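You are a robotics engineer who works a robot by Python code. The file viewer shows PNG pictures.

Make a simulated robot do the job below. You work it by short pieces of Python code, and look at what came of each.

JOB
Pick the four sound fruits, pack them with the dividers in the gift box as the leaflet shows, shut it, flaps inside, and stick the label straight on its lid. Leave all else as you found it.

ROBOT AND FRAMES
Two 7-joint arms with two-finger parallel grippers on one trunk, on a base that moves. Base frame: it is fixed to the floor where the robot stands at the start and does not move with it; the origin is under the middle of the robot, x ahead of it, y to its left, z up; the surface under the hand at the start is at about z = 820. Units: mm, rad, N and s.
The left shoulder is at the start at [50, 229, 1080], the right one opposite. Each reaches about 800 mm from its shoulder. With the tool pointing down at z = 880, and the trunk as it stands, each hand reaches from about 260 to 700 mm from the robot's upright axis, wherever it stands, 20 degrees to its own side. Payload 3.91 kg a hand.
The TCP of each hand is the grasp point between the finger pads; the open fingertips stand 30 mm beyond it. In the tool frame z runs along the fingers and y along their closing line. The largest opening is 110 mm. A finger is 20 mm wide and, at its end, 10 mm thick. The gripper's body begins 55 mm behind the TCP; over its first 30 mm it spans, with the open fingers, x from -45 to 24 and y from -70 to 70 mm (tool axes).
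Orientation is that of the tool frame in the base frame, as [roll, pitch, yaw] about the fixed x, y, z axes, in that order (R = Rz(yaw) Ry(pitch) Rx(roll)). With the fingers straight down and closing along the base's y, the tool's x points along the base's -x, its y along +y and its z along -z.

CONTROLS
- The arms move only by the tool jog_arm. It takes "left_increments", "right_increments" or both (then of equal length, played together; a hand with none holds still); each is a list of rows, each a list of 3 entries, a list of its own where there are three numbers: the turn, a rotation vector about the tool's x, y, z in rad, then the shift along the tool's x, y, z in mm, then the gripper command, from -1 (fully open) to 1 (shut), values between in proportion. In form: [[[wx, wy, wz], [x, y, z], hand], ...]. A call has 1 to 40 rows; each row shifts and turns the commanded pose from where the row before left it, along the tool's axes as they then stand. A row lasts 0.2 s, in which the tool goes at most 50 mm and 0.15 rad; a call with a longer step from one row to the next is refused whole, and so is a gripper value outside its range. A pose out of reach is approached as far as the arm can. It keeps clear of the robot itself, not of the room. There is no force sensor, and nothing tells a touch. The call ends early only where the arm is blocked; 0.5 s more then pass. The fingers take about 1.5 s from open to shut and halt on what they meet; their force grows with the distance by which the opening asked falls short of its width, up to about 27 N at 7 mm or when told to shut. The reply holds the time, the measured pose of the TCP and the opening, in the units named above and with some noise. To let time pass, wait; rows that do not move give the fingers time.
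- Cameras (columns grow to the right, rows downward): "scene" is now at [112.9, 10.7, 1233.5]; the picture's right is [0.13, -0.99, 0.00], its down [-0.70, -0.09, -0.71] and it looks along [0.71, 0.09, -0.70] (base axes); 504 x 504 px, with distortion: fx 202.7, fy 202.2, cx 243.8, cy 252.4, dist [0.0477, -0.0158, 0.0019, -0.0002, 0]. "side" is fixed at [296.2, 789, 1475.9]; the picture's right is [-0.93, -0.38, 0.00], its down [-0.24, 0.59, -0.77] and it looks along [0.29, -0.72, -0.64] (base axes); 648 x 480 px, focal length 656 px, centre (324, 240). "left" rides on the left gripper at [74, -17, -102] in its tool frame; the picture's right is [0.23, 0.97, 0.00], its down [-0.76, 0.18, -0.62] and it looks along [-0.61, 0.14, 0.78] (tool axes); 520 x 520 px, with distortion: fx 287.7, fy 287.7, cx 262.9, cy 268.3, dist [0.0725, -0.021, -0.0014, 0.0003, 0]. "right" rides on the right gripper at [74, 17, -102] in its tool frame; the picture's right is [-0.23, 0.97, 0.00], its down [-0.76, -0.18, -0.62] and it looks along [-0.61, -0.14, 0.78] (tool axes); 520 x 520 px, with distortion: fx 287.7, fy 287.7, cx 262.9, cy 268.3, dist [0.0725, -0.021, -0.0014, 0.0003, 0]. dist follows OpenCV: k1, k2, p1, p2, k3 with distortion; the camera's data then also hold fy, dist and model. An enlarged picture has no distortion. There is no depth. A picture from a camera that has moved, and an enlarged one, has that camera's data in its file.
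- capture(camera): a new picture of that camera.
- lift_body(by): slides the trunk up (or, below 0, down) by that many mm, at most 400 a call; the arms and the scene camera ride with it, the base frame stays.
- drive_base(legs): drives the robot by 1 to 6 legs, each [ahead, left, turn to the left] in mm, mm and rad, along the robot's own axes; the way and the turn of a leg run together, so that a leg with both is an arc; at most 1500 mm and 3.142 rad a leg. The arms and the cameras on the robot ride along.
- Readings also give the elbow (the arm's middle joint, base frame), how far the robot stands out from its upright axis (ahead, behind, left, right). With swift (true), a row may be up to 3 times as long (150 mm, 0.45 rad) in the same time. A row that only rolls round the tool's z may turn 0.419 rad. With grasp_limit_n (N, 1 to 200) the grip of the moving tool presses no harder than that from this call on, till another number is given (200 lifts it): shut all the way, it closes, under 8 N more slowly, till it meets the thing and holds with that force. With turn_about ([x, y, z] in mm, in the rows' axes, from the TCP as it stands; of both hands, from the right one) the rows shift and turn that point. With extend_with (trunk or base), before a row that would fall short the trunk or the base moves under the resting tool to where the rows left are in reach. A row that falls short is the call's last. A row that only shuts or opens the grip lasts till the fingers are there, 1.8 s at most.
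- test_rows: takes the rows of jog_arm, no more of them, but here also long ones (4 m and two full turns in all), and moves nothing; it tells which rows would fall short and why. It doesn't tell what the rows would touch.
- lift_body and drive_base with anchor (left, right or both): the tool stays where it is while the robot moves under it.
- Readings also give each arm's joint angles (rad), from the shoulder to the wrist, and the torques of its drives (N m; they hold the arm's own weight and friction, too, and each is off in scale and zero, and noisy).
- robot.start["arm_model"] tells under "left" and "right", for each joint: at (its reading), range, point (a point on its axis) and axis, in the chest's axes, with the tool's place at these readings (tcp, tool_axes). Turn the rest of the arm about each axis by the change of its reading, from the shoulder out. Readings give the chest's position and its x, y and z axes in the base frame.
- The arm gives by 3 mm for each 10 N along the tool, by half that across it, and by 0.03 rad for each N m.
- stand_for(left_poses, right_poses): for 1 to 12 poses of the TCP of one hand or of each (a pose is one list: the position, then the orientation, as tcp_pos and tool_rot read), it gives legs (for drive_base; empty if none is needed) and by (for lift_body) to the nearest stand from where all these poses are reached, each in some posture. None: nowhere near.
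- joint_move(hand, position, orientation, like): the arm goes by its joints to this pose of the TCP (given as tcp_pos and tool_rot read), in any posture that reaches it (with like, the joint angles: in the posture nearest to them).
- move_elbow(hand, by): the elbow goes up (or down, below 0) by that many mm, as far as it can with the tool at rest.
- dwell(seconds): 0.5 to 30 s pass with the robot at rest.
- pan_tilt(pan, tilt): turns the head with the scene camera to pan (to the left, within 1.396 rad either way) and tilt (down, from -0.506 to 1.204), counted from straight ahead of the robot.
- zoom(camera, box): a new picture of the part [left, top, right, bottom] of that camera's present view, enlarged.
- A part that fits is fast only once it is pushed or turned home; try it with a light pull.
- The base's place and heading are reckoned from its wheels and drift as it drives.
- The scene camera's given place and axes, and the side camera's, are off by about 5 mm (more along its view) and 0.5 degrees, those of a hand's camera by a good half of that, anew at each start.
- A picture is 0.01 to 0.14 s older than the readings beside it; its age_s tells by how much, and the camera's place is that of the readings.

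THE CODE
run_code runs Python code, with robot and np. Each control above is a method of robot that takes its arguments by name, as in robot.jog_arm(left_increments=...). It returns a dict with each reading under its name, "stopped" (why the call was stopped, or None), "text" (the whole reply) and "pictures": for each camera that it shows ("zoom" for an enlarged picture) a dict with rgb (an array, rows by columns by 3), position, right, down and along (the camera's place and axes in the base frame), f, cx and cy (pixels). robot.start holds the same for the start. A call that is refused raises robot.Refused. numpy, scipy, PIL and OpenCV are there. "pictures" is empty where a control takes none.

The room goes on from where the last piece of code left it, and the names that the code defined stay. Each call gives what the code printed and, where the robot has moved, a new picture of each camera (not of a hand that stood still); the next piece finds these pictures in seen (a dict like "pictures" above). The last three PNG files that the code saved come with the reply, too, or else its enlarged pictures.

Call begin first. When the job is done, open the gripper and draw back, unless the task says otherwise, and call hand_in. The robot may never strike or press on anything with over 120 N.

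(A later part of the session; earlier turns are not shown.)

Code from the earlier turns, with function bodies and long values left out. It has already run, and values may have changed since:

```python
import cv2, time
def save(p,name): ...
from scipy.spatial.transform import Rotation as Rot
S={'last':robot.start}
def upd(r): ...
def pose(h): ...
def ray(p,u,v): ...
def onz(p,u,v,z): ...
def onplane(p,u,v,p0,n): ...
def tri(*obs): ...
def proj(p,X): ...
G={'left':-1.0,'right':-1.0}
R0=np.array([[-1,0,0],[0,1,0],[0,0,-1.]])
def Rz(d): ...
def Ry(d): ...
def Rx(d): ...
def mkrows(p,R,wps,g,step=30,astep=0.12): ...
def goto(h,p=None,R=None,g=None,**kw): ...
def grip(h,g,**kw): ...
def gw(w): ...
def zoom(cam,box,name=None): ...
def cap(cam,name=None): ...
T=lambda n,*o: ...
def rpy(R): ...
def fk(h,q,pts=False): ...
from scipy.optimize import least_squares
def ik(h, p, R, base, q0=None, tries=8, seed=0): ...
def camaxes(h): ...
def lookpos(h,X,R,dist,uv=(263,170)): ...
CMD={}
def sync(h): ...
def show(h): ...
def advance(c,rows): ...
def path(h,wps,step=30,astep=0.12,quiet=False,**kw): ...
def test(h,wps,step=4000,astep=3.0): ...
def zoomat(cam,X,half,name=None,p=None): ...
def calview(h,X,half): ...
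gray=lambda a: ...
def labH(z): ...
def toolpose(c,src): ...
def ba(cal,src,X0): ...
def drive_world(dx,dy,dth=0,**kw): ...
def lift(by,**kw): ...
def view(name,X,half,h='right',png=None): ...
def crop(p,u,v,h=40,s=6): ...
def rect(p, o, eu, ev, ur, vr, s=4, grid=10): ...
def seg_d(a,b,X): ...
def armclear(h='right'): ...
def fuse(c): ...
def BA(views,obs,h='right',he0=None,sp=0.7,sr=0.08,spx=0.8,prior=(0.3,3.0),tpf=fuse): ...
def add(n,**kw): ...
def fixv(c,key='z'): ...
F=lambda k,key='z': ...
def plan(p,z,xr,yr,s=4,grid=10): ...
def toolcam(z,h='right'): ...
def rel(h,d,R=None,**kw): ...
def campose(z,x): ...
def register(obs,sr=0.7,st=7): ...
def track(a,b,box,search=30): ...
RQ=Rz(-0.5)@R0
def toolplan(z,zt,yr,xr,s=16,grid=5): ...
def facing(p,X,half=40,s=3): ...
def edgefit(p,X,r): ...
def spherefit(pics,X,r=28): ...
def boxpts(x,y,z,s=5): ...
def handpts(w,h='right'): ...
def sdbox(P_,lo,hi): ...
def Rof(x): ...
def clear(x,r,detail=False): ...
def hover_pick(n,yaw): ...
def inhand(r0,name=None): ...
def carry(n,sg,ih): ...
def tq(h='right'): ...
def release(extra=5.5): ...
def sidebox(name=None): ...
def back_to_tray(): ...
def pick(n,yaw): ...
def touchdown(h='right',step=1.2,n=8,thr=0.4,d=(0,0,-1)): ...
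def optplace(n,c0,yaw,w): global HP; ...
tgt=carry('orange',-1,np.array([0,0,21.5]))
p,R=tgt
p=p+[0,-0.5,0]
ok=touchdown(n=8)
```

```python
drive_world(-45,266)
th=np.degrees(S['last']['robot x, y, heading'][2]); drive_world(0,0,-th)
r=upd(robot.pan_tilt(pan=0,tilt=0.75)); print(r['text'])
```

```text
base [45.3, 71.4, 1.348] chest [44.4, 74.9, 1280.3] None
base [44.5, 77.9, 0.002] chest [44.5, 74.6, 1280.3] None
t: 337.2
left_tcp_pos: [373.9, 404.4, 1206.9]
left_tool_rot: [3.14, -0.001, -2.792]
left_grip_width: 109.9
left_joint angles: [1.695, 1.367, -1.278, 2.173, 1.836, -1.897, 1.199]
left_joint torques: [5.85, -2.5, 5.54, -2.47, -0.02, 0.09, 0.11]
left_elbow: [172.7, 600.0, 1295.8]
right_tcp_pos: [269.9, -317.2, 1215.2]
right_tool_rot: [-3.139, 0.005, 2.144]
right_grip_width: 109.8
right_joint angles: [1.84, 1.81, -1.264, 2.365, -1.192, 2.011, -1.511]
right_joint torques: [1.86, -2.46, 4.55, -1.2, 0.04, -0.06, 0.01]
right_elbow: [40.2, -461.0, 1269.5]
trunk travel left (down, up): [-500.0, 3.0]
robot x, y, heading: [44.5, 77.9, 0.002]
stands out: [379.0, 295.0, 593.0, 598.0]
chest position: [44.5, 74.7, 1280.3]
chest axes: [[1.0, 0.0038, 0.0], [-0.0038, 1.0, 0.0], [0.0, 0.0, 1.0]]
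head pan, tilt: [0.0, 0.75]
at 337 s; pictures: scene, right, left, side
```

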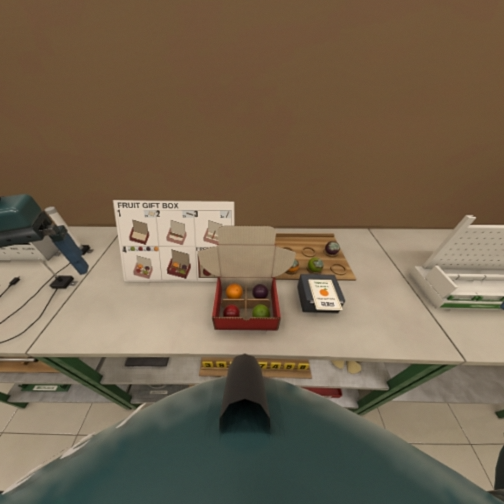

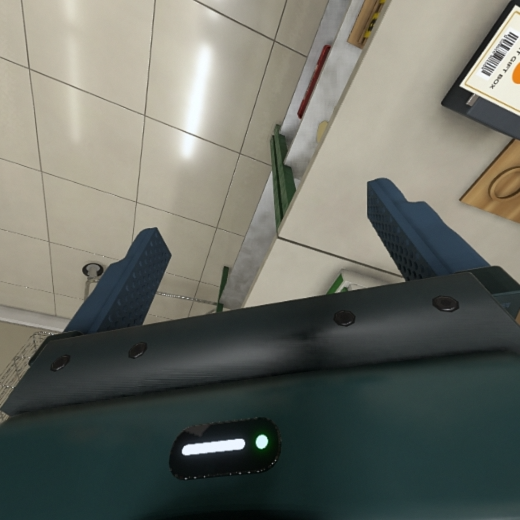

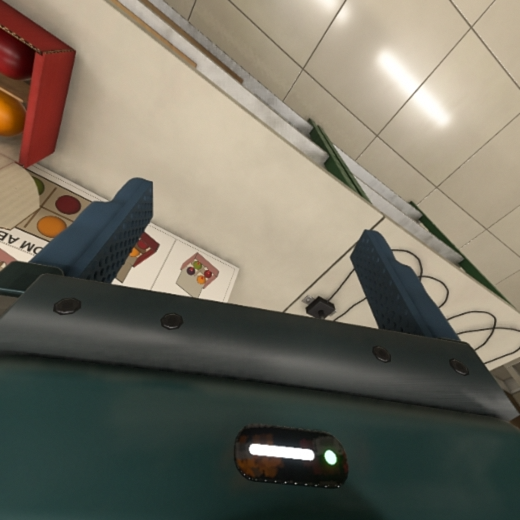

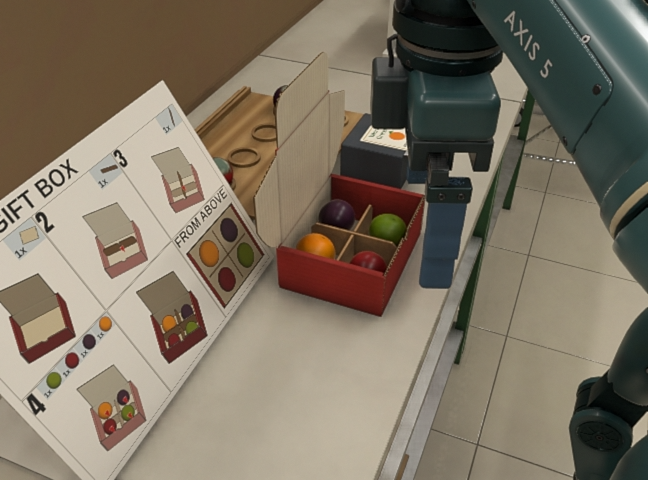

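```python
lift(-90)
path('right',[([420,-150,1120],Rz(-10)@R0),([515,60,1070],Rz(10)@R0)]); view('Y1',[538,71,880],160,png='a.png')
Rv=Rz(20)@Ry(-35)@R0
r=test('right',[([500,30,1040],Rv)])
path('right',[([500,30,1040],Rv)]); view('Y2',[613,71,980],230,png='b.png')
Rv=Rz(60)@Ry(0)@R0
path('right',[([520,-40,1060],Rv)]); view('Y3',[538,71,880],160,png='c.png')
```

```text
chest [44.0, 74.3, 1188.9] None
right t 342.5 pos [ 517.4   60.6 1068.4] d [ 2.4  0.6 -1.6] dR [-0.02  0.29 -0.11] grip 109.8 q [ 1.66  0.25 -1.48  1.47 -1.49  1.7  -2.09] stopped None
every row is in reach
right t 344.0 pos [ 500.1   30.4 1038. ] d [ 0.1  0.4 -2. ] dR [ 0.22 -0.11 -0.14] grip 109.8 q [ 1.6   0.58 -1.58  2.1  -2.13  1.35 -1.89] stopped None
right t 346.1 pos [ 521.   -33.7 1057.9] d [ 1.   6.3 -2.1] dR [ 1.58 -1.81 -2.68] grip 109.8 q [ 1.62  0.55 -1.47  1.67 -1.53  1.66 -3.01] stopped None
at 346 s; pictures: scene, right, left, side, a.png, b.png, c.png
```

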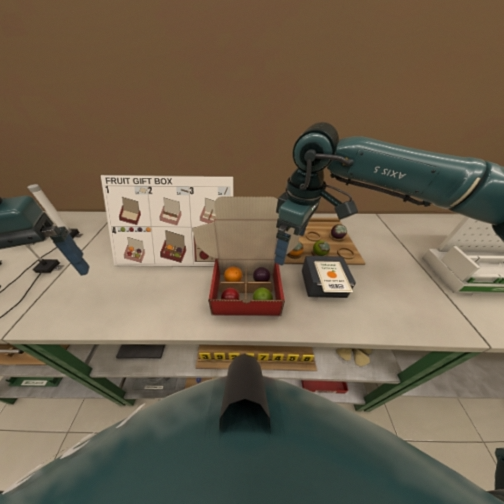

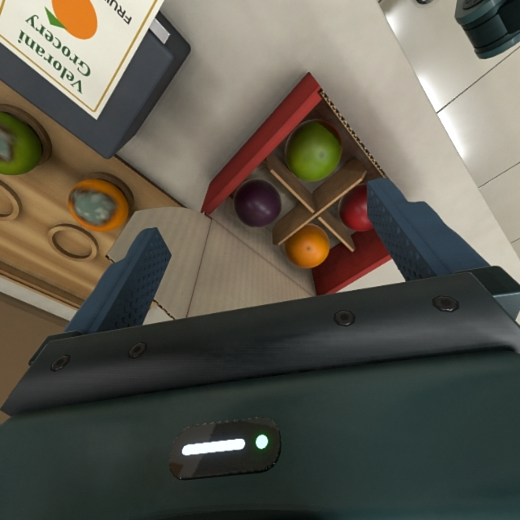

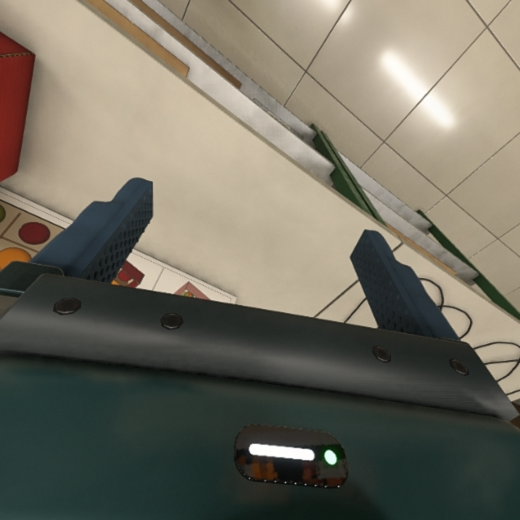

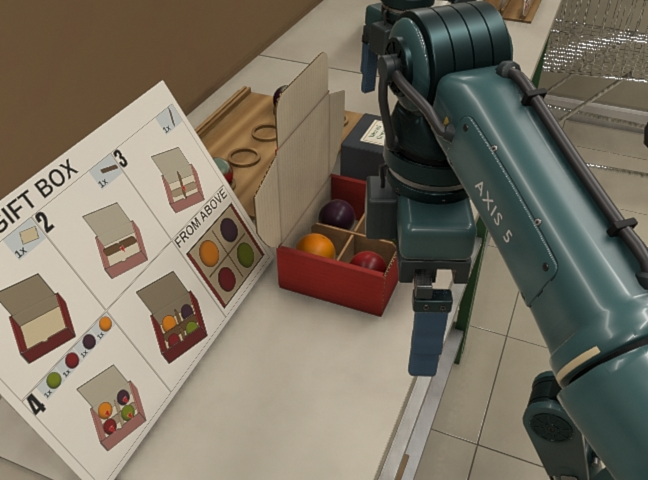

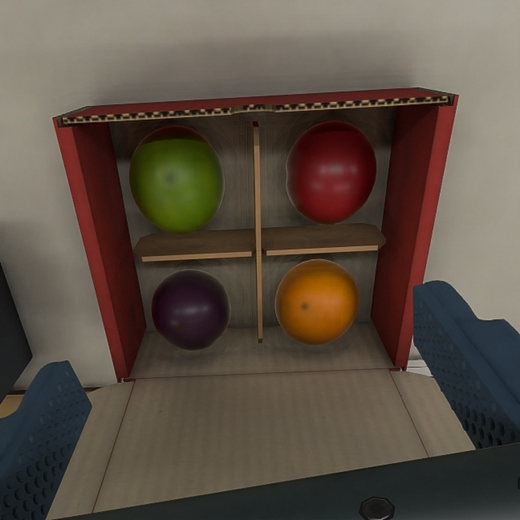

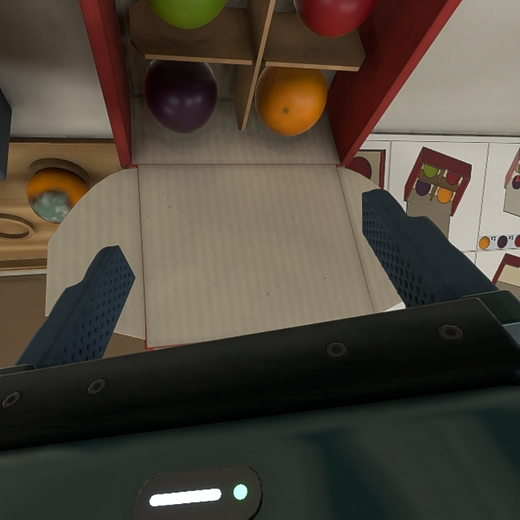

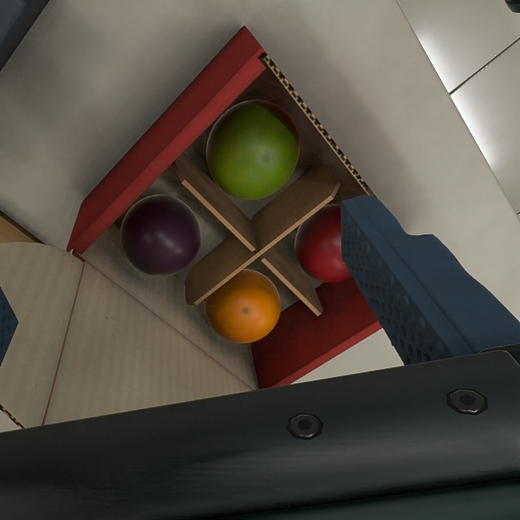

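```python
print(S['last']['text'][:400])
sync('right')
path('right',[([440,-130,1080],Rz(0)@R0)])
save(plan(F('Y1'),893,(445,635),(-45,195),4),'a.png')
save(rect(F('Y2','full'),[613,0,0],[0,-1,0],[0,0,1],(-240,100),(870,1060),3),'b.png')
zc=zoomat('scene',[613,71,990],62); save(rect(zc,[613,0,0],[0,-1,0],[0,0,1],(-240,100),(870,1120),3),'c.png')
```

```text
t: 346.1
left_tcp_pos: [374.3, 404.3, 1116.7]
left_tool_rot: [3.14, -0.001, -2.792]
left_grip_width: 109.9
left_joint angles: [1.662, 1.367, -1.25, 2.175, 1.829, -1.897, 1.199]
left_joint torques: [6.05, -1.44, 5.39, -2.36, 0.01, 0.18, 0.09]
left_elbow: [174.0, 600.5, 1205.1]
right_tcp_pos: [521.0, -33.7, 1057.9]
right_tool_rot: [-3.129, 0.04, -2.141]
right_grip_width: 109.8
right_joint angles: [1
right t 348.4 pos [ 440.  -131.  1079.2] d [ 0.  -1.  -0.8] dR [ 0.09 -0.06 -0.09] grip 109.8 q [ 1.66  0.93 -1.42  2.04 -1.42  1.74 -2.  ] stopped None
at 348 s; pictures: scene, right, side, a.png, b.png, c.png
```

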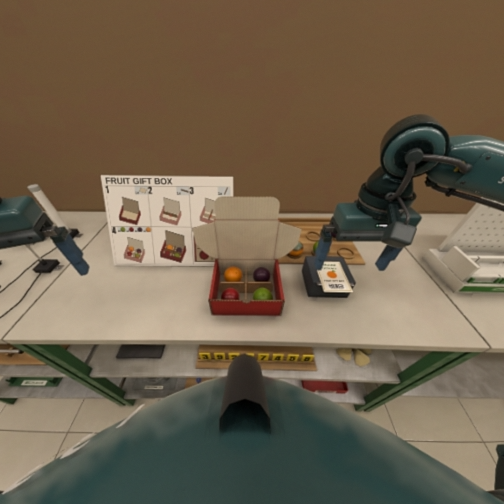

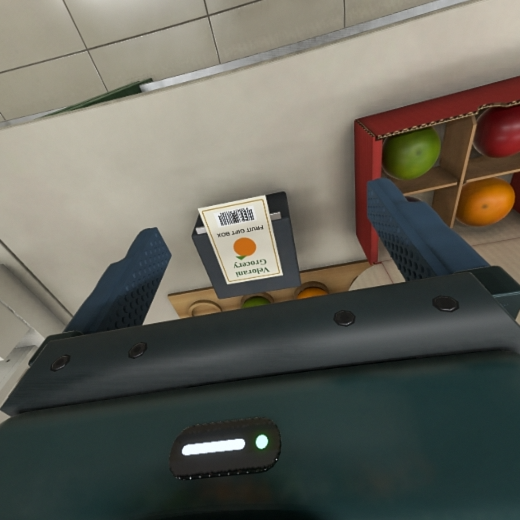

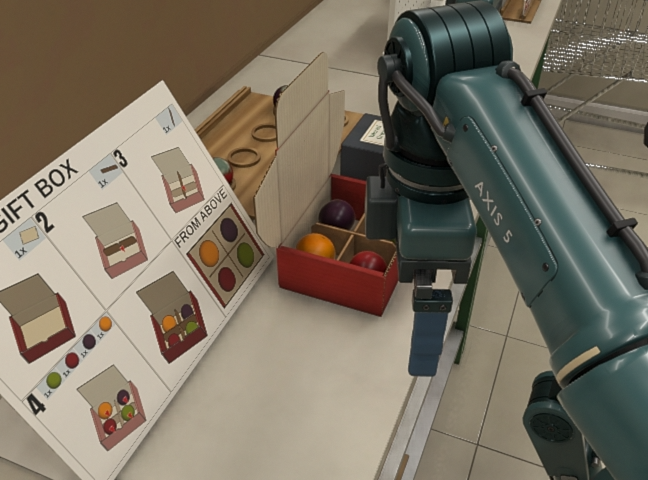

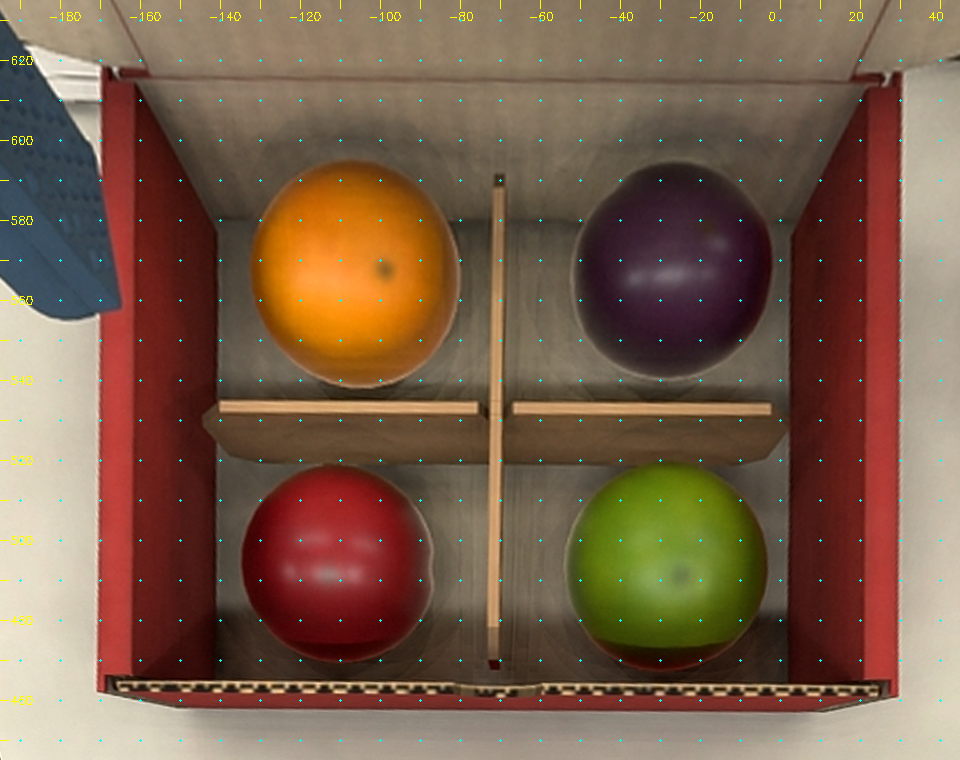

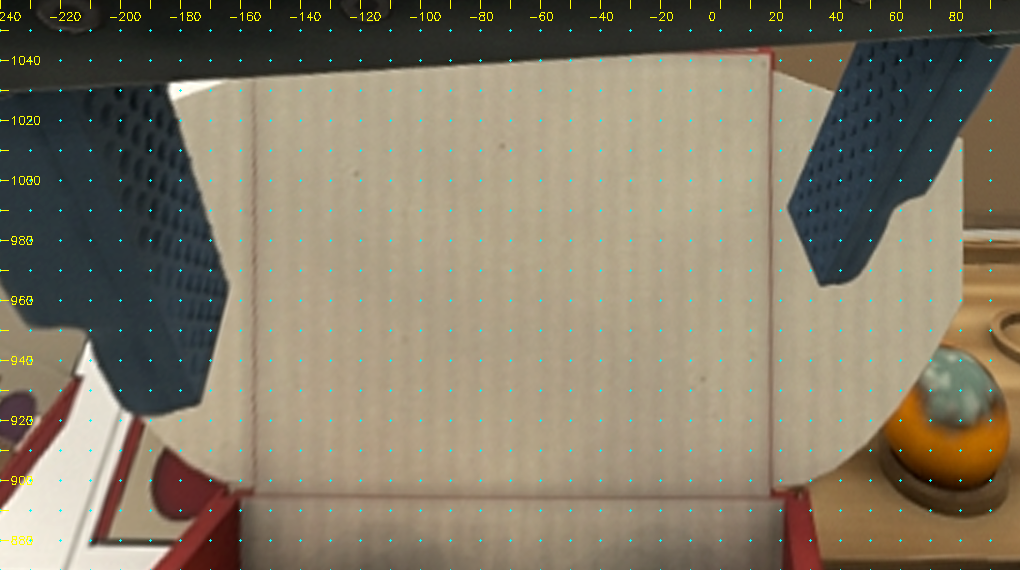

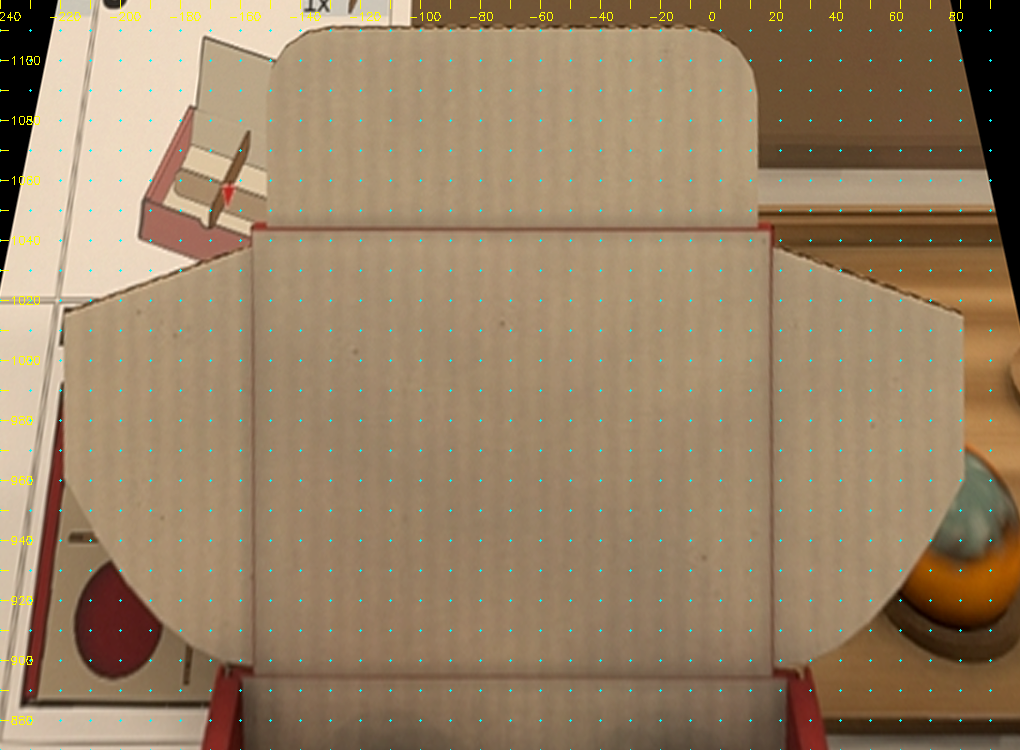

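```python
_path=path
def path(h,wps,**kw):
    r=_path(h,wps,**kw); p,R=pose(h); c=CMD[h]
    if np.linalg.norm(p-c[0])>7 or np.linalg.norm(Rot.from_matrix(R@c[1].T).as_rotvec())>0.04: print('DEVIATION',[l for l in r['text'].split('\n') if 'short' in l or 'block' in l])
    return r
BX=dict(x=615.0,y=69.7,z=894.0,yaw=-0.45)   # middle of the lid's hinge (inner face)
LL,LW,FL,FW,SW=149.,86.8,66.5,81.5,63.5
def bframe(b=None):
    b=b or BX; R=Rz(b['yaw']); return np.array([b['x'],b['y'],b['z']]),R
def lidax(th,b=None):
    o,R=bframe(b); t=np.radians(th)
    return o,R@[-np.cos(t),0,np.sin(t)],R@[0,1,0.],R@[-np.sin(t),0,-np.cos(t)]   # origin, e_s, e_y, e_n(inner)
def sidept(sg,th,ph,d,s,b=None):
    o,es,ey,en=lidax(th,b); a=np.radians(ph); f=sg*np.cos(a)*ey+np.sin(a)*en; m=-sg*np.sin(a)*ey+np.cos(a)*en
    return o+sg*LW*ey+s*es+d*f,f,m
def frontpt(th,ps,d,y,b=None):
    o,es,ey,en=lidax(th,b); a=np.radians(ps); f=np.cos(a)*es+np.sin(a)*en; m=-np.sin(a)*es+np.cos(a)*en
    return o+LL*es+y*ey+d*f,f,m
SP=[(0,3),(12,4),(28,13),(42,25),(53,45),(63.5,68),(63.5,121),(0,144)]
FP=[(0,-81.5),(48,-81.5),(61,-76),(66.5,-63),(66.5,63),(61,76),(48,81.5),(0,81.5)]
def model(th,pl,pr,ps,b=None):
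    o,R=bframe(b); _,es,ey,en=lidax(th,b); B=lambda x,y,z: o+R@np.array([x,y,z],float)
    L=[[B(2.5,100,-1),B(-153.3,100,-1),B(-153.3,-100,-1),B(2.5,-100,-1)],[B(-153.3,100,-1),B(-153.3,100,-74),B(-153.3,-100,-74),B(-153.3,-100,-1)],[B(-153.3,100,-74),B(2.5,100,-74),B(2.5,100,-1)]]
    L.append([o+LW*ey,o+LW*ey+LL*es,o-LW*ey+LL*es,o-LW*ey])
    for sg,ph in ((1,pl),(-1,pr)): L.append([sidept(sg,th,ph,d,s,b)[0] for d,s in SP])
    L.append([frontpt(th,ps,d,y,b)[0] for d,y in FP]); return L
def overlay(z,*a,b=None):
    im=np.clip(z['rgb']*1.25,0,255).astype(np.uint8).copy()
    for l in model(*a,b=b): cv2.polylines(im,[np.int32([proj(z,X)*16 for X in l])],False,(0,255,255),1,cv2.LINE_AA,4)
    return im
path('left',[([330,520,1100],Rz(10)@R0)])
SIDE=[215,20,475,330]; 
zs=zoom('side',SIDE); zc=zoomat('scene',[560,70,960],68)
save(zs,'a.png'); save(zc,'b.png')
```

```text
left t 350.0 pos [ 328.7  518.8 1098.5] d [-1.3 -1.2 -1.5] dR [ 0.07 -0.22 -0.05] grip 109.9 q [ 1.63  1.74 -1.26  2.11  1.76 -1.89  0.58] stopped None
at 350 s; pictures: scene, left, side, a.png, b.png
```

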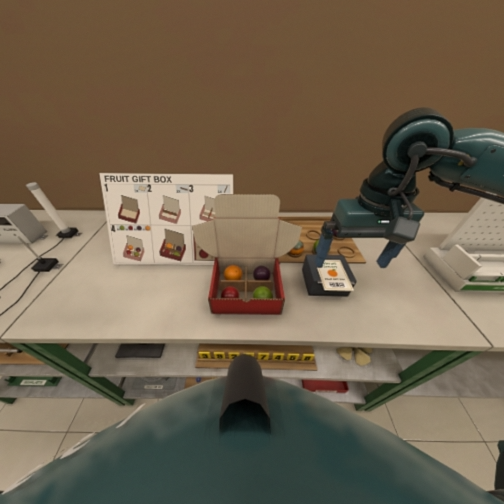

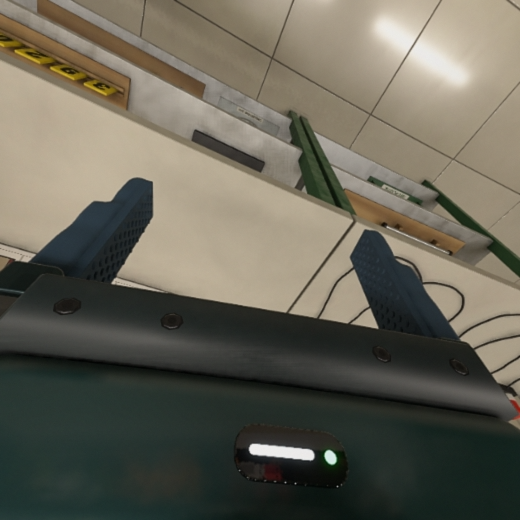

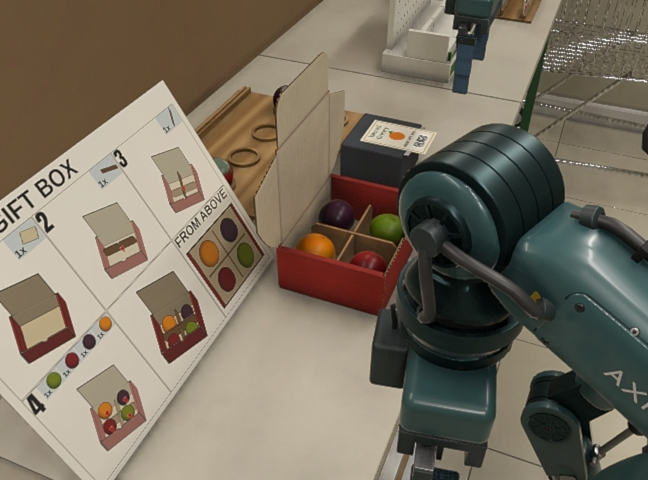

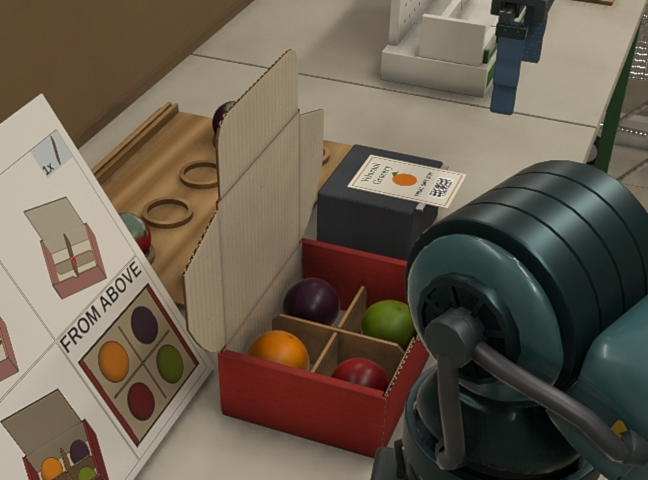

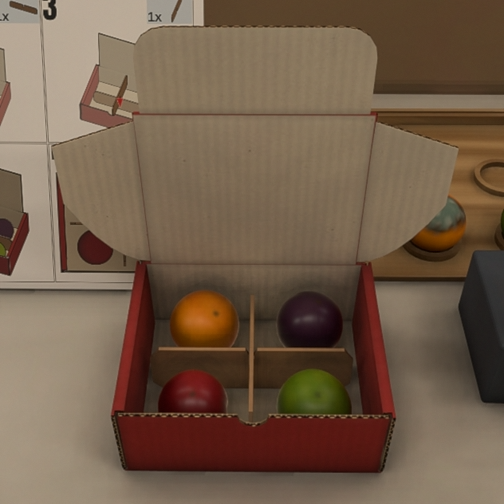

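```python
r=test('left',[([280,440,900],Rz(10)@R0)])
path('left',[([280,440,900],Rz(10)@R0)])
o,Rb=bframe(); Bp=lambda x,y,z: bframe()[0]+bframe()[1]@np.array([x,y,z],float)
xs2=register([(zs,Bp(-153.3,100,-1),(386,398)),(zs,Bp(-153.3,100,-74),(382,461)),(zs,Bp(2.5,100,-74),(222,414)),(zs,Bp(2.5,100,-1),(219,352)),(zs,Bp(2.5,-100,-1),(303,238)),(zs,sidept(-1,90,0,63.5,121)[0],(324,109)),(zs,sidept(1,90,0,63.5,121)[0],(187,273)),(zs,Bp(0,-86.8,149),(300,112))])
xc2=register([(zc,Bp(-153.3,100,-1),(112,414)),(zc,Bp(-153.3,-100,-1),(396,417)),(zc,Bp(-153.3,100,-74),(124,470)),(zc,Bp(-153.3,-100,-74),(383,472)),(zc,sidept(-1,90,0,63.5,121)[0],(459,150)),(zc,sidept(1,90,0,63.5,121)[0],(53,147)),(zc,Bp(0,-86.8,149),(377,115)),(zc,Bp(0,86.8,149),(133,115)),(zc,Bp(0,86.8,0),(148,263)),(zc,Bp(0,-86.8,0),(361,264))])
def look(*a,sb=None,ctr=[560,70,960],half=68,sh=None):
    global zs,zc
    zs=campose(zoom('side',SIDE) if sh is None else zoomat('side',ctr,sh),xs2); zc=campose(zoomat('scene',ctr,half),xc2)
    save(overlay(zs,*a) if a else zs,'a.png'); save(overlay(zc,*a) if a else zc,'b.png')
look(90,0,0,0)
```

```text
every row is in reach
left t 352.1 pos [279.4 439.3 896.8] d [-0.6 -0.7 -3.2] dR [ 0.18 -0.14 -0.05] grip 109.9 q [ 1.29  1.75 -1.76  2.43  1.23 -1.23  0.9 ] stopped None
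reg [-0.132 -0.199 -0.3    2.768 -1.531 -2.304] res px [-0.3  0.6 -0.9 -1.8  0.7 -0.3  0.   1.9 -0.3  0.4  0.5  0.5 -0.4 -0.   0.6 -1.2]
reg [ 0.234  0.038  0.029 -1.473 -0.303  2.589] res px [-0.2  1.8  0.   1.3 -0.5  0.2  0.3  0.7 -0.6 -2.3  0.1 -1.  -0.3  0.3  1.4 -0.5  4.4 -0.5 -4.7 -0.3]
at 352 s; pictures: scene, left, side, a.png, b.png
```

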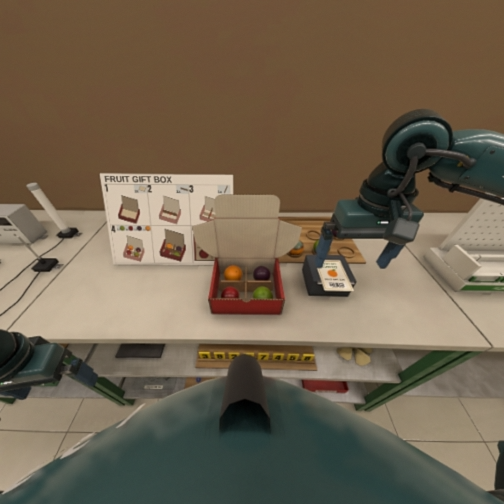

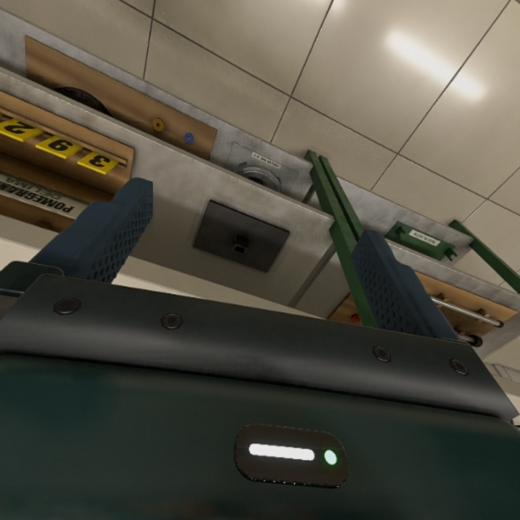

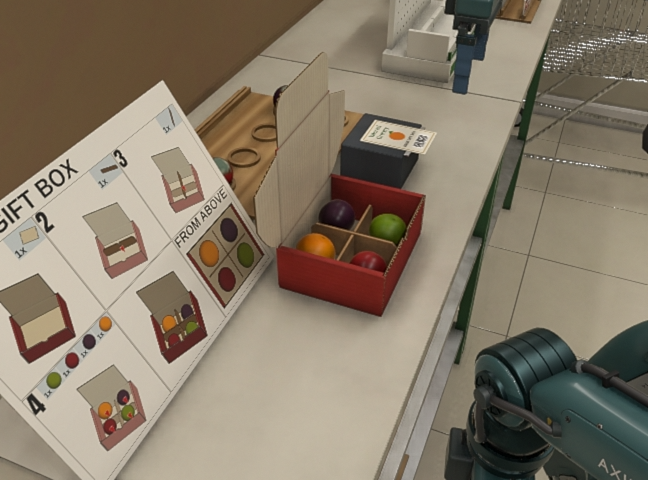

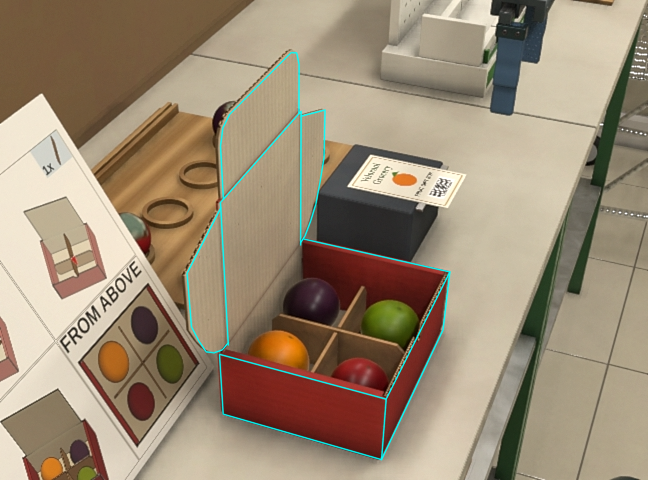

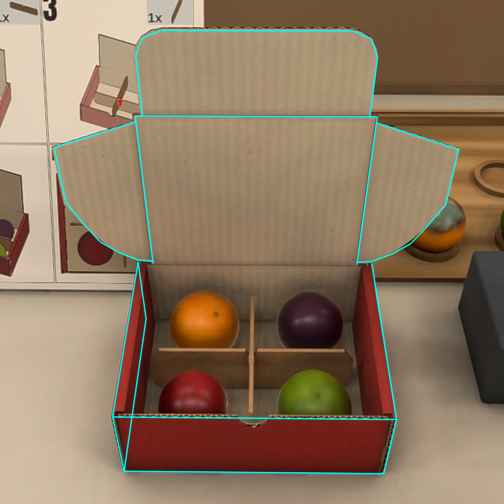

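```python
LW=87.5
TIP=np.array([[x,y,30] for x in (-9,9) for y in (-9.5,9.5)],float)
def pushpose(X,m,R,gap=0,th=3.):
    # TCP such that the shut fingertip just touches the outer face at X (on the inner face), m = inner normal
    W=TIP@R.T; k=W@m; w=np.exp((k-k.max())/1.5); c=(W*w[:,None]).sum(0)/w.sum(); c=c+m*(k.max()-c@m)
    return X-m*(th+gap)-c
RR=Rx(40)@R0
def sp(sg,th,ph,R,d=46,s=100,gap=0):
    X,f,m=sidept(sg,th,ph,d,s); return pushpose(X,m,R,gap)
p0=sp(-1,90,0,RR,gap=15); print(p0,[sp(-1,90,a,RR).round() for a in (0,30,60,90,110)])
wps=[([560,-190,1090],RR,1),(p0+[0,-70,50],RR),(p0,RR)]
r=test('right',wps+[(sp(-1,90,a,RR),RR) for a in (30,60,90,110)])
if 'every row' in r['text']:
    path('right',wps[:2],grasp_limit_n=15); path('right',wps[2:],step=15)
    path('right',[(sp(-1,90,a,RR),RR) for a in (0,10,20,30,40)],step=5)
    look(90,0,40,0)
```

```text
[ 641.006  -83.498 1016.749] [array([ 626.,  -83., 1017.]), array([ 603.,  -85., 1011.]), array([ 585.,  -70., 1011.]), array([ 568.,  -47., 1011.]), array([ 561.,  -31., 1011.])]
every row is in reach
right t 355.0 pos [ 638.1 -155.5 1065.6] d [-2.9 -2.  -1.1] dR [ 0.08 -0.11 -0.15] grip 41.5 q [ 1.49  0.7  -1.31  0.98 -1.07  1.5  -2.84] stopped None
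right t 356.9 pos [ 639.2  -84.3 1015.3] d [-1.8 -0.8 -1.4] dR [ 0.08 -0.11 -0.15] grip 0.2 q [ 1.4   0.61 -1.33  1.06 -1.12  1.34 -2.76] stopped None
right t 359.4 pos [ 593.7  -82.  1010.3] d [-2.1 -0.7 -0.6] dR [ 0.08 -0.23 -0.21] grip 0.2 q [ 1.36  0.76 -1.33  1.35 -1.14  1.25 -2.64] stopped None
at 359 s; pictures: scene, right, side, a.png, b.png
```

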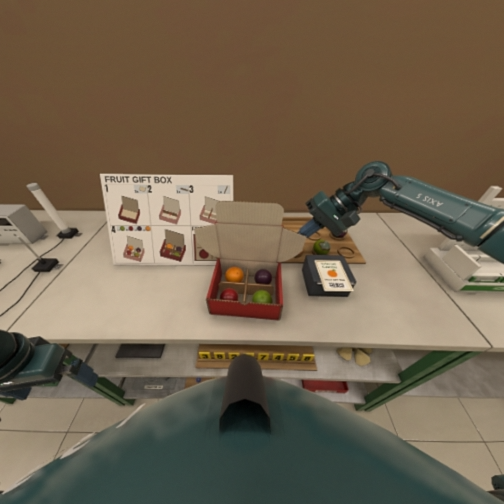

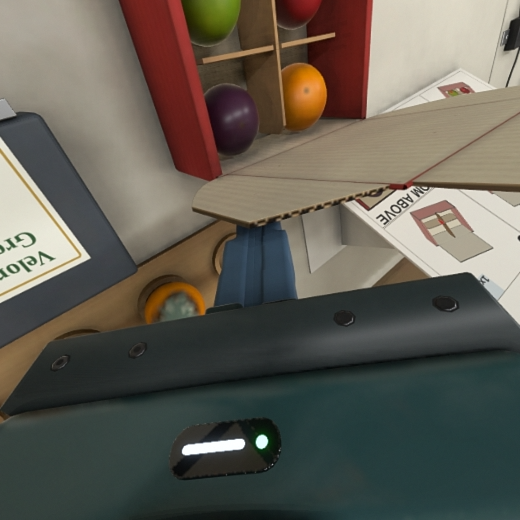

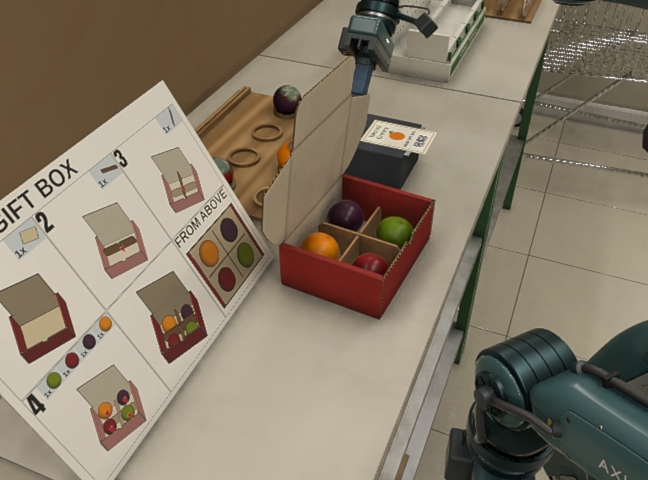

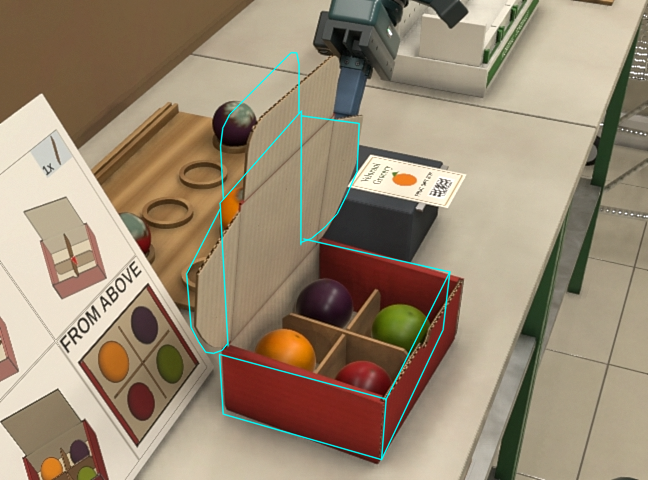

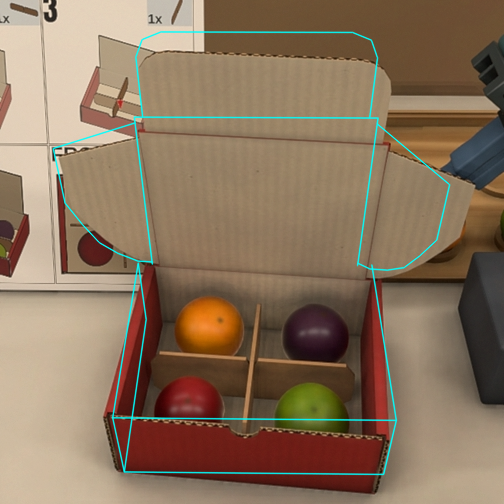

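```python
zs_a,zc_a=zs,zc
def fitbox(obs,x0,free,show_=True):
    # obs: (pic, fn(state)->point, uv); state: x,y,yaw,th,pl,pr,ps
    keys=list(free); st=dict(x0)
    def f(v):
        st.update(zip(keys,v)); return np.concatenate([proj(z,fn(st))-np.array(uv) for z,fn,uv in obs])
    s=least_squares(f,[x0[k] for k in keys],loss='soft_l1',f_scale=2); f(s.x)
    if show_: print({k:round(float(v),1) for k,v in st.items()},'res',np.round(s.fun,0))
    return st
def bb(st): return dict(x=st['x'],y=st['y'],z=894.,yaw=st['yaw'])
def PB(x,y,z): return lambda st: bframe(bb(st))[0]+bframe(bb(st))[1]@np.array([x,y,z],float)
def PS(sg,d,s): return lambda st: sidept(sg,st['th'],st['pl' if sg>0 else 'pr'],d,s,bb(st))[0]
def PF(d,y): return lambda st: frontpt(st['th'],st['ps'],d,y,bb(st))[0]
FLt,FRt,FLb,FRb,BLb,BLt,BRt=PB(-153.3,100,-1),PB(-153.3,-100,-1),PB(-153.3,100,-74),PB(-153.3,-100,-74),PB(2.5,100,-74),PB(2.5,100,-1),PB(2.5,-100,-1)
ST=dict(x=615,y=69.7,yaw=-0.45,th=90,pl=0,pr=0,ps=0)
ST=fitbox([(zc,FLt,(105,415)),(zc,FRt,(389,436)),(zc,FLb,(117,471)),(zc,FRb,(376,492)),(zs,FRt,(464,280)),(zs,BLb,(225,417)),(zc,PS(1,0,149),(136,130)),(zc,PS(-1,0,149),(389,144)),(zc,PS(-1,63.5,121),(475,186)),(zs,PS(-1,63.5,121),(361,117)),(zs,PS(1,63.5,121),(199,272)),(zs,PS(1,0,149),(241,202))],ST,['x','y','yaw','th','pl','pr'])
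rel('right',[35,-10,0],step=6); upd(robot.dwell(seconds=1))
look()
```

```text
{'x': 607.6, 'y': 64.1, 'yaw': -4.9, 'th': 83.8, 'pl': -0.3, 'pr': 6.6, 'ps': 0.0} res [-1.  1.  0.  2. -1. -1.  1. -0. -2. -2.  0. -8.  2.  1. -0. -1. -1. -1.  2. -1. -0.  1. -0.  3.]
right t 361.2 pos [ 629.7  -93.1 1010.9] d [-1.1 -1.8  0. ] dR [ 0.08 -0.06 -0.03] grip 0.2 q [ 1.38  0.65 -1.32  1.12 -1.13  1.33 -2.75] stopped None
at 362 s; pictures: scene, right, side, a.png, b.png
```

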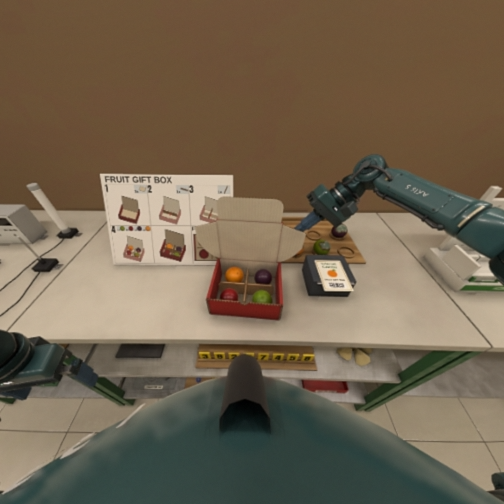

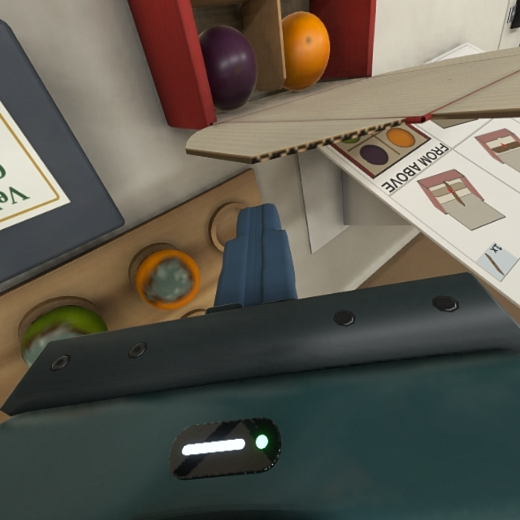

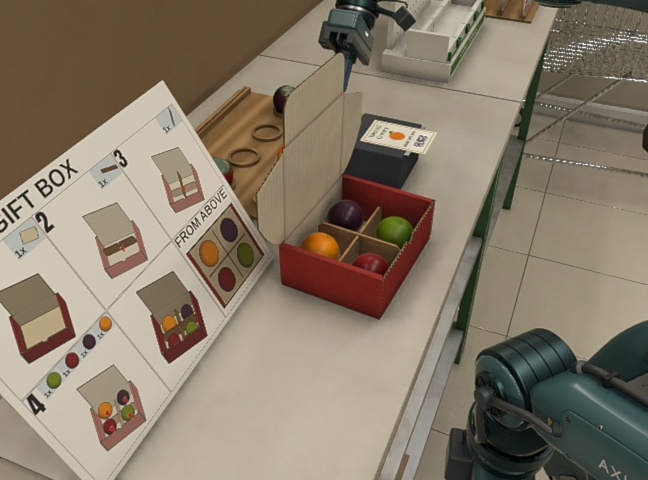

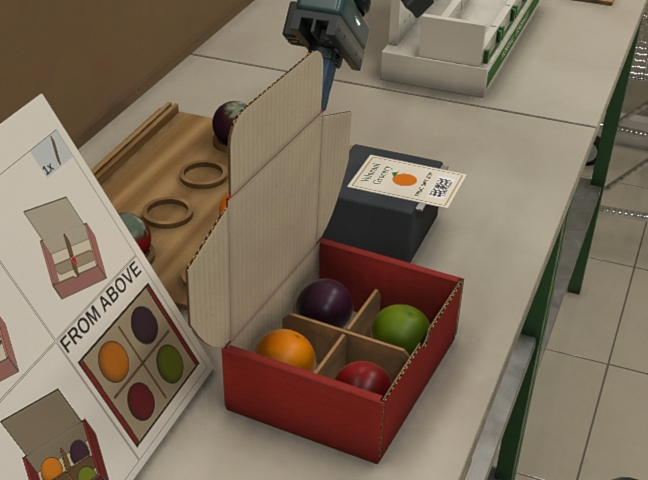

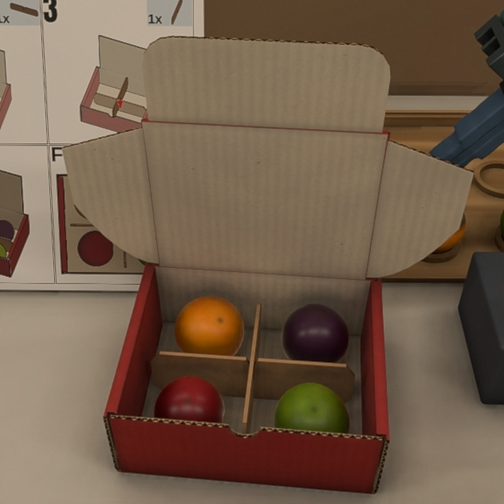

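```python
ST=fitbox([(zc,FLt,(105,415)),(zc,FRt,(389,436)),(zc,FLb,(117,471)),(zc,FRb,(376,492)),(zs,FRt,(464,280)),(zs,BLb,(226,410)),(zs,BLt,(224,347)),(zs,FLb,(377,464)),(zs,BRt,(322,239)),(zc,PS(1,0,149),(143,120)),(zc,PS(-1,0,149),(390,134)),(zc,PS(-1,63.5,121),(473,174)),(zs,PS(-1,63.5,121),(351,112)),(zs,PS(1,63.5,121),(189,269)),(zc,PS(1,63.5,121),(63,148)),(zs,PS(-1,0,149),(322,115))],ST,['x','y','yaw','th','pl','pr'])
BX=bb(ST)
def pinch(sg,th,ph,beta,cam,d=38,s=108):
    X,f,m=sidept(sg,th,ph,d,s); es=lidax(th)[1]; a=np.radians(beta)
    z=-(np.cos(a)*f+np.sin(a)*es); x=(np.sin(a)*f-np.cos(a)*es)*(1 if cam=='A' else -1)
    return X-m*1.5,np.array([x,np.cross(z,x),z]).T
def base(): r=S['last']; return (r['chest position'][0],r['chest position'][1],np.degrees(r['robot x, y, heading'][2]),r['chest position'][2])
def ikpath(h,poses,q0,bs=None):
    q=np.array(q0,float); out=[]
    for p,R in poses:
        e,q=ik(h,p,R,bs or base(),q,tries=1)[0]; out.append(np.r_[q,e])
    return np.array(out)
path('right',[([600,-170,1070],RR)])
for h,sg in (('left',1),('right',-1)):
  for cam in 'AB':
    q0=np.array(S['last'][h+'_joint angles'])
    for flip in (0,1):
        best=None
        for q7 in (-2,0,2):
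            q=q0.copy(); q[6]=q7
            if flip: q[4]=q[4]-np.sign(q[4])*np.pi; q[5]=-q[5]
            o=ikpath(h,[pinch(sg,90,a,35,cam) for a in (0,0,25,50,75,100,125)],q)
            if best is None or o[:,7].max()<best[:,7].max()-0.05: best=o
        print(h,cam,flip); print(best[[1,3,5,6]].round(2))
```

```text
{'x': 607.1, 'y': 63.1, 'yaw': -5.3, 'th': 88.4, 'pl': 0.7, 'pr': 2.8, 'ps': 0.0} res [-1.  1.  0.  3. -1. -1.  1.  1. -1. -1. -1. -1. -2.  2.  1. -1. -2. -1. -1.  0. -1. -1.  1. -2.  1. -0.  0. -0. -1. -1.  1. -4.]
right t 363.5 pos [ 598.8 -171.2 1068.6] d [-1.2 -1.2 -1.4] dR [ 0.26 -0.12 -0.21] grip 0.2 q [ 1.47  0.86 -1.3   1.23 -1.05  1.47 -2.77] stopped None
left A 0
[[ 1.31  0.58 -1.32  1.06  2.26 -1.27 -1.37  0.  ]
 [ 1.28  0.87 -1.44  1.88  1.07 -0.6   0.36  0.  ]
 [ 1.02  0.43 -1.21  1.95  0.18 -1.62  1.28  0.  ]
 [ 1.11  0.18 -1.29  1.68  0.14 -1.96  1.58  0.  ]]
left A 1
[[ 1.37  0.59 -1.45  1.06 -0.78  1.22  1.73  0.  ]
 [ 2.09  0.59 -2.54  1.88 -0.31 -0.17  2.29  0.  ]
 [ 2.07  0.18 -2.38  1.95  0.74 -1.11  2.24  0.  ]
 [ 1.99 -0.03 -2.29  1.68  1.12 -1.39  2.32  0.  ]]
left B 0
[[ 1.8   0.45 -2.38  1.06  0.1   1.09 -1.83  0.  ]
 [ 2.01  0.67 -2.4   1.88  0.29 -0.17 -1.54  0.  ]
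 [ 1.95  0.28 -2.25  1.95  0.69 -1.21 -1.03  0.  ]
 [ 1.92  0.02 -2.21  1.68  1.05 -1.47 -0.86  0.  ]]
left B 1
[[ 1.3   0.57 -1.3   1.06 -0.89  1.27 -1.37  0.  ]
 [ 1.14  0.85 -1.26  1.88 -2.08  0.69  0.29  0.  ]
 [ 1.22  0.48 -1.44  1.95 -2.83  1.58  1.47  0.  ]
 [ 1.35  0.22 -1.56  1.68 -2.7   1.89  1.83  0.  ]]
right A 0
[[ 1.5   0.8  -1.7   1.38 -0.65  0.92  1.83  0.  ]
 [ 2.12  0.65 -2.54  2.04  0.09 -0.41  1.97  0.  ]
 [ 2.04  0.18 -2.33  1.97  0.85 -1.29  2.3   0.  ]
 [ 1.95 -0.01 -2.25  1.65  1.2  -1.53  2.39  0.  ]]
right A 1
[[ 1.28  0.8  -1.36  1.38  2.23 -1.02 -1.18  0.  ]
 [ 1.51  0.94 -1.76  2.04  0.68 -0.63  0.97  0.  ]
 [ 1.28  0.46 -1.51  1.97  0.35 -1.75  1.65  0.  ]
 [ 1.46  0.2  -1.68  1.65  0.62 -1.98  2.05  0.  ]]
right B 0
[[ 1.25  0.79 -1.31  1.38 -0.94  1.04 -1.17  0.  ]
 [ 1.12  0.93 -1.29  2.04 -2.39  0.79  0.69  0.  ]
 [ 1.23  0.45 -1.45  1.97 -2.83  1.77  1.61  0.  ]
 [ 1.46  0.2  -1.68  1.65 -2.52  1.98  2.05  0.  ]]
right B 1
[[ 1.96  0.58 -2.53  1.38  0.23  0.83 -1.86  0.  ]
 [ 2.01  0.75 -2.39  2.04  0.3  -0.43 -1.49  0.  ]
 [ 1.96  0.25 -2.25  1.97  0.8  -1.36 -0.91  0.  ]
 [ 1.91  0.02 -2.2   1.65  1.15 -1.59 -0.78  0.  ]]
at 363 s; pictures: scene, right, side
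```

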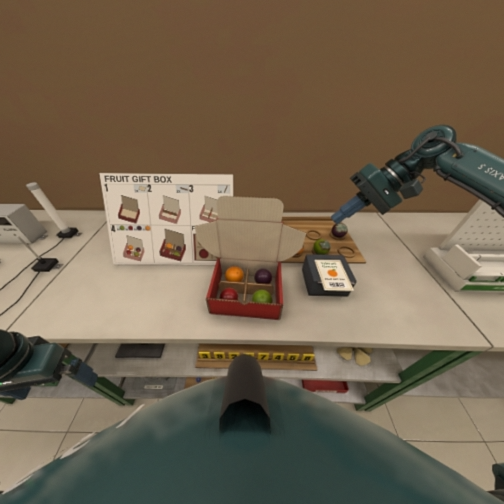

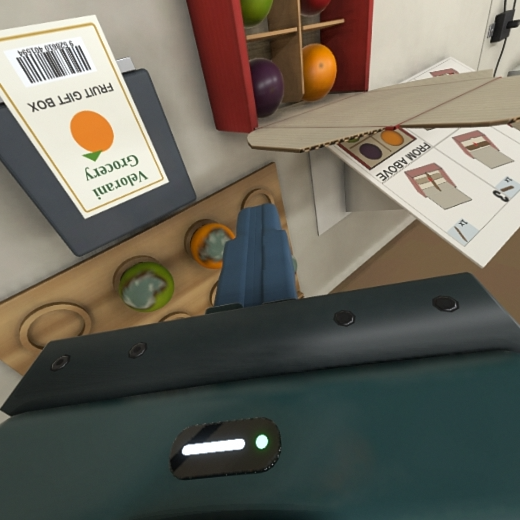

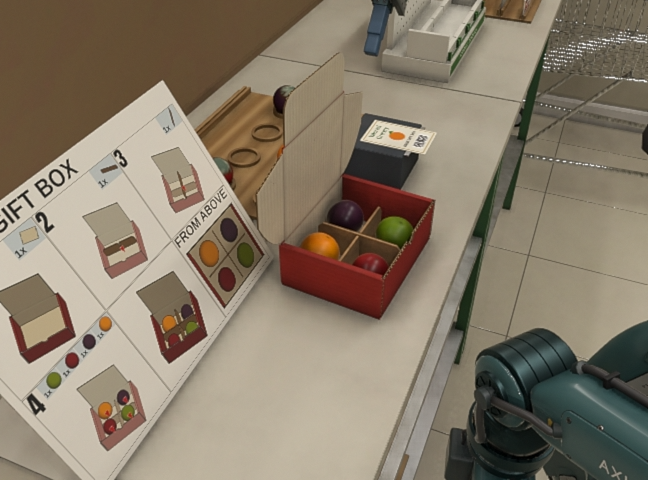

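```python
def rows2(wl,wr,step=30,astep=0.12):
    cur={h:CMD[h] for h in ('left','right')}; g=dict(G); out={'left':[],'right':[]}
    for a,b in zip(wl,wr):
        tg={}; n=1
        for h,wp in (('left',a),('right',b)):
            p,R=cur[h]; wp=wp or (None,)
            p1=np.array(wp[0],float) if wp[0] is not None else p; R1=wp[1] if len(wp)>1 and wp[1] is not None else R
            if len(wp)>2 and wp[2] is not None: g[h]=wp[2]
            w=Rot.from_matrix(R.T@R1).as_rotvec(); tg[h]=(p1,R1,w)
            n=int(max(n,np.ceil(np.linalg.norm(p1-p)/step-1e-9),np.ceil(np.linalg.norm(w)/astep-1e-9)))
        for h in tg:
            p,R=cur[h]; p1,R1,w=tg[h]
            for i in range(n):
                out[h].append([(w/n).tolist(),(R.T@((p1-p)/n)).tolist(),float(g[h])]); R=R@Rot.from_rotvec(w/n).as_matrix()
            cur[h]=(p1,R)
    return out
def path2(wl,wr,step=30,astep=0.12,quiet=False,**kw):
    o=rows2(wl,wr,step,astep)
    for i in range(0,len(o['left']),40):
        r=upd(robot.jog_arm(left_increments=o['left'][i:i+40],right_increments=o['right'][i:i+40],**kw)); bad=bool(r['stopped'])
        for h in o:
            G[h]=o[h][i:i+40][-1][2]; CMD[h]=advance(CMD[h],o[h][i:i+40]); p,R=pose(h)
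            if np.linalg.norm(p-CMD[h][0])>7 or np.linalg.norm(Rot.from_matrix(R@CMD[h][1].T).as_rotvec())>0.05: bad=True
        if bad: print('DEVIATION',r['text']); break
    if not quiet: show('left'); show('right')
    return r
def test2(wl,wr):
    o=rows2(wl,wr,4000,3.0); r=robot.test_rows(left_increments=o['left'],right_increments=o['right']); print(r['text']); return 'every row' in r['text']
def back(pr,d): return (pr[0]-pr[1][:,2]*d,pr[1])
TH=ST['th']; BE=35
pL=lambda a,th=None: pinch(1,th or TH,a,BE,'A'); pR=lambda a,th=None: pinch(-1,th or TH,a,BE,'B')
wl=[([330,430,1050],Rz(-10)@R0,gw(30)),([520,360,1080],Rx(-30)@Rz(-60)@R0),back(pL(0),80)]
wr=[([600,-170,1090],RR,gw(30)),([600,-150,1080],Rx(45)@Rz(-50)@R0),back(pR(2),80)]
print(wl[-1][0],wr[-1][0])
ok=test2(wl+[pL(a) for a in (0,15,30,45,60,75,90)],wr+[pR(a) for a in (2,15,30,45,60,75,90)])
if ok:
    path2(wl,wr); look(ST['th'],0,2,0)
```

```text
[ 622.048  253.556 1047.869] [ 583.081 -126.522 1047.771]
every row is in reach
left t 368.3 pos [ 621.3  253.6 1044.6] d [-0.7  0.  -3.3] dR [-0.07  0.15 -0.14] grip 30.0 q [ 1.33  0.67 -1.21  1.03  2.23 -1.42 -1.39] stopped None
right t 368.3 pos [ 581.1 -127.9 1047.3] d [-2.  -1.4 -0.5] dR [ 0.36 -0.29 -0.33] grip 29.9 q [ 1.44  0.99 -1.48  1.47 -0.76  1.05 -1.24] stopped None
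at 368 s; pictures: scene, right, left, side, a.png, b.png
```

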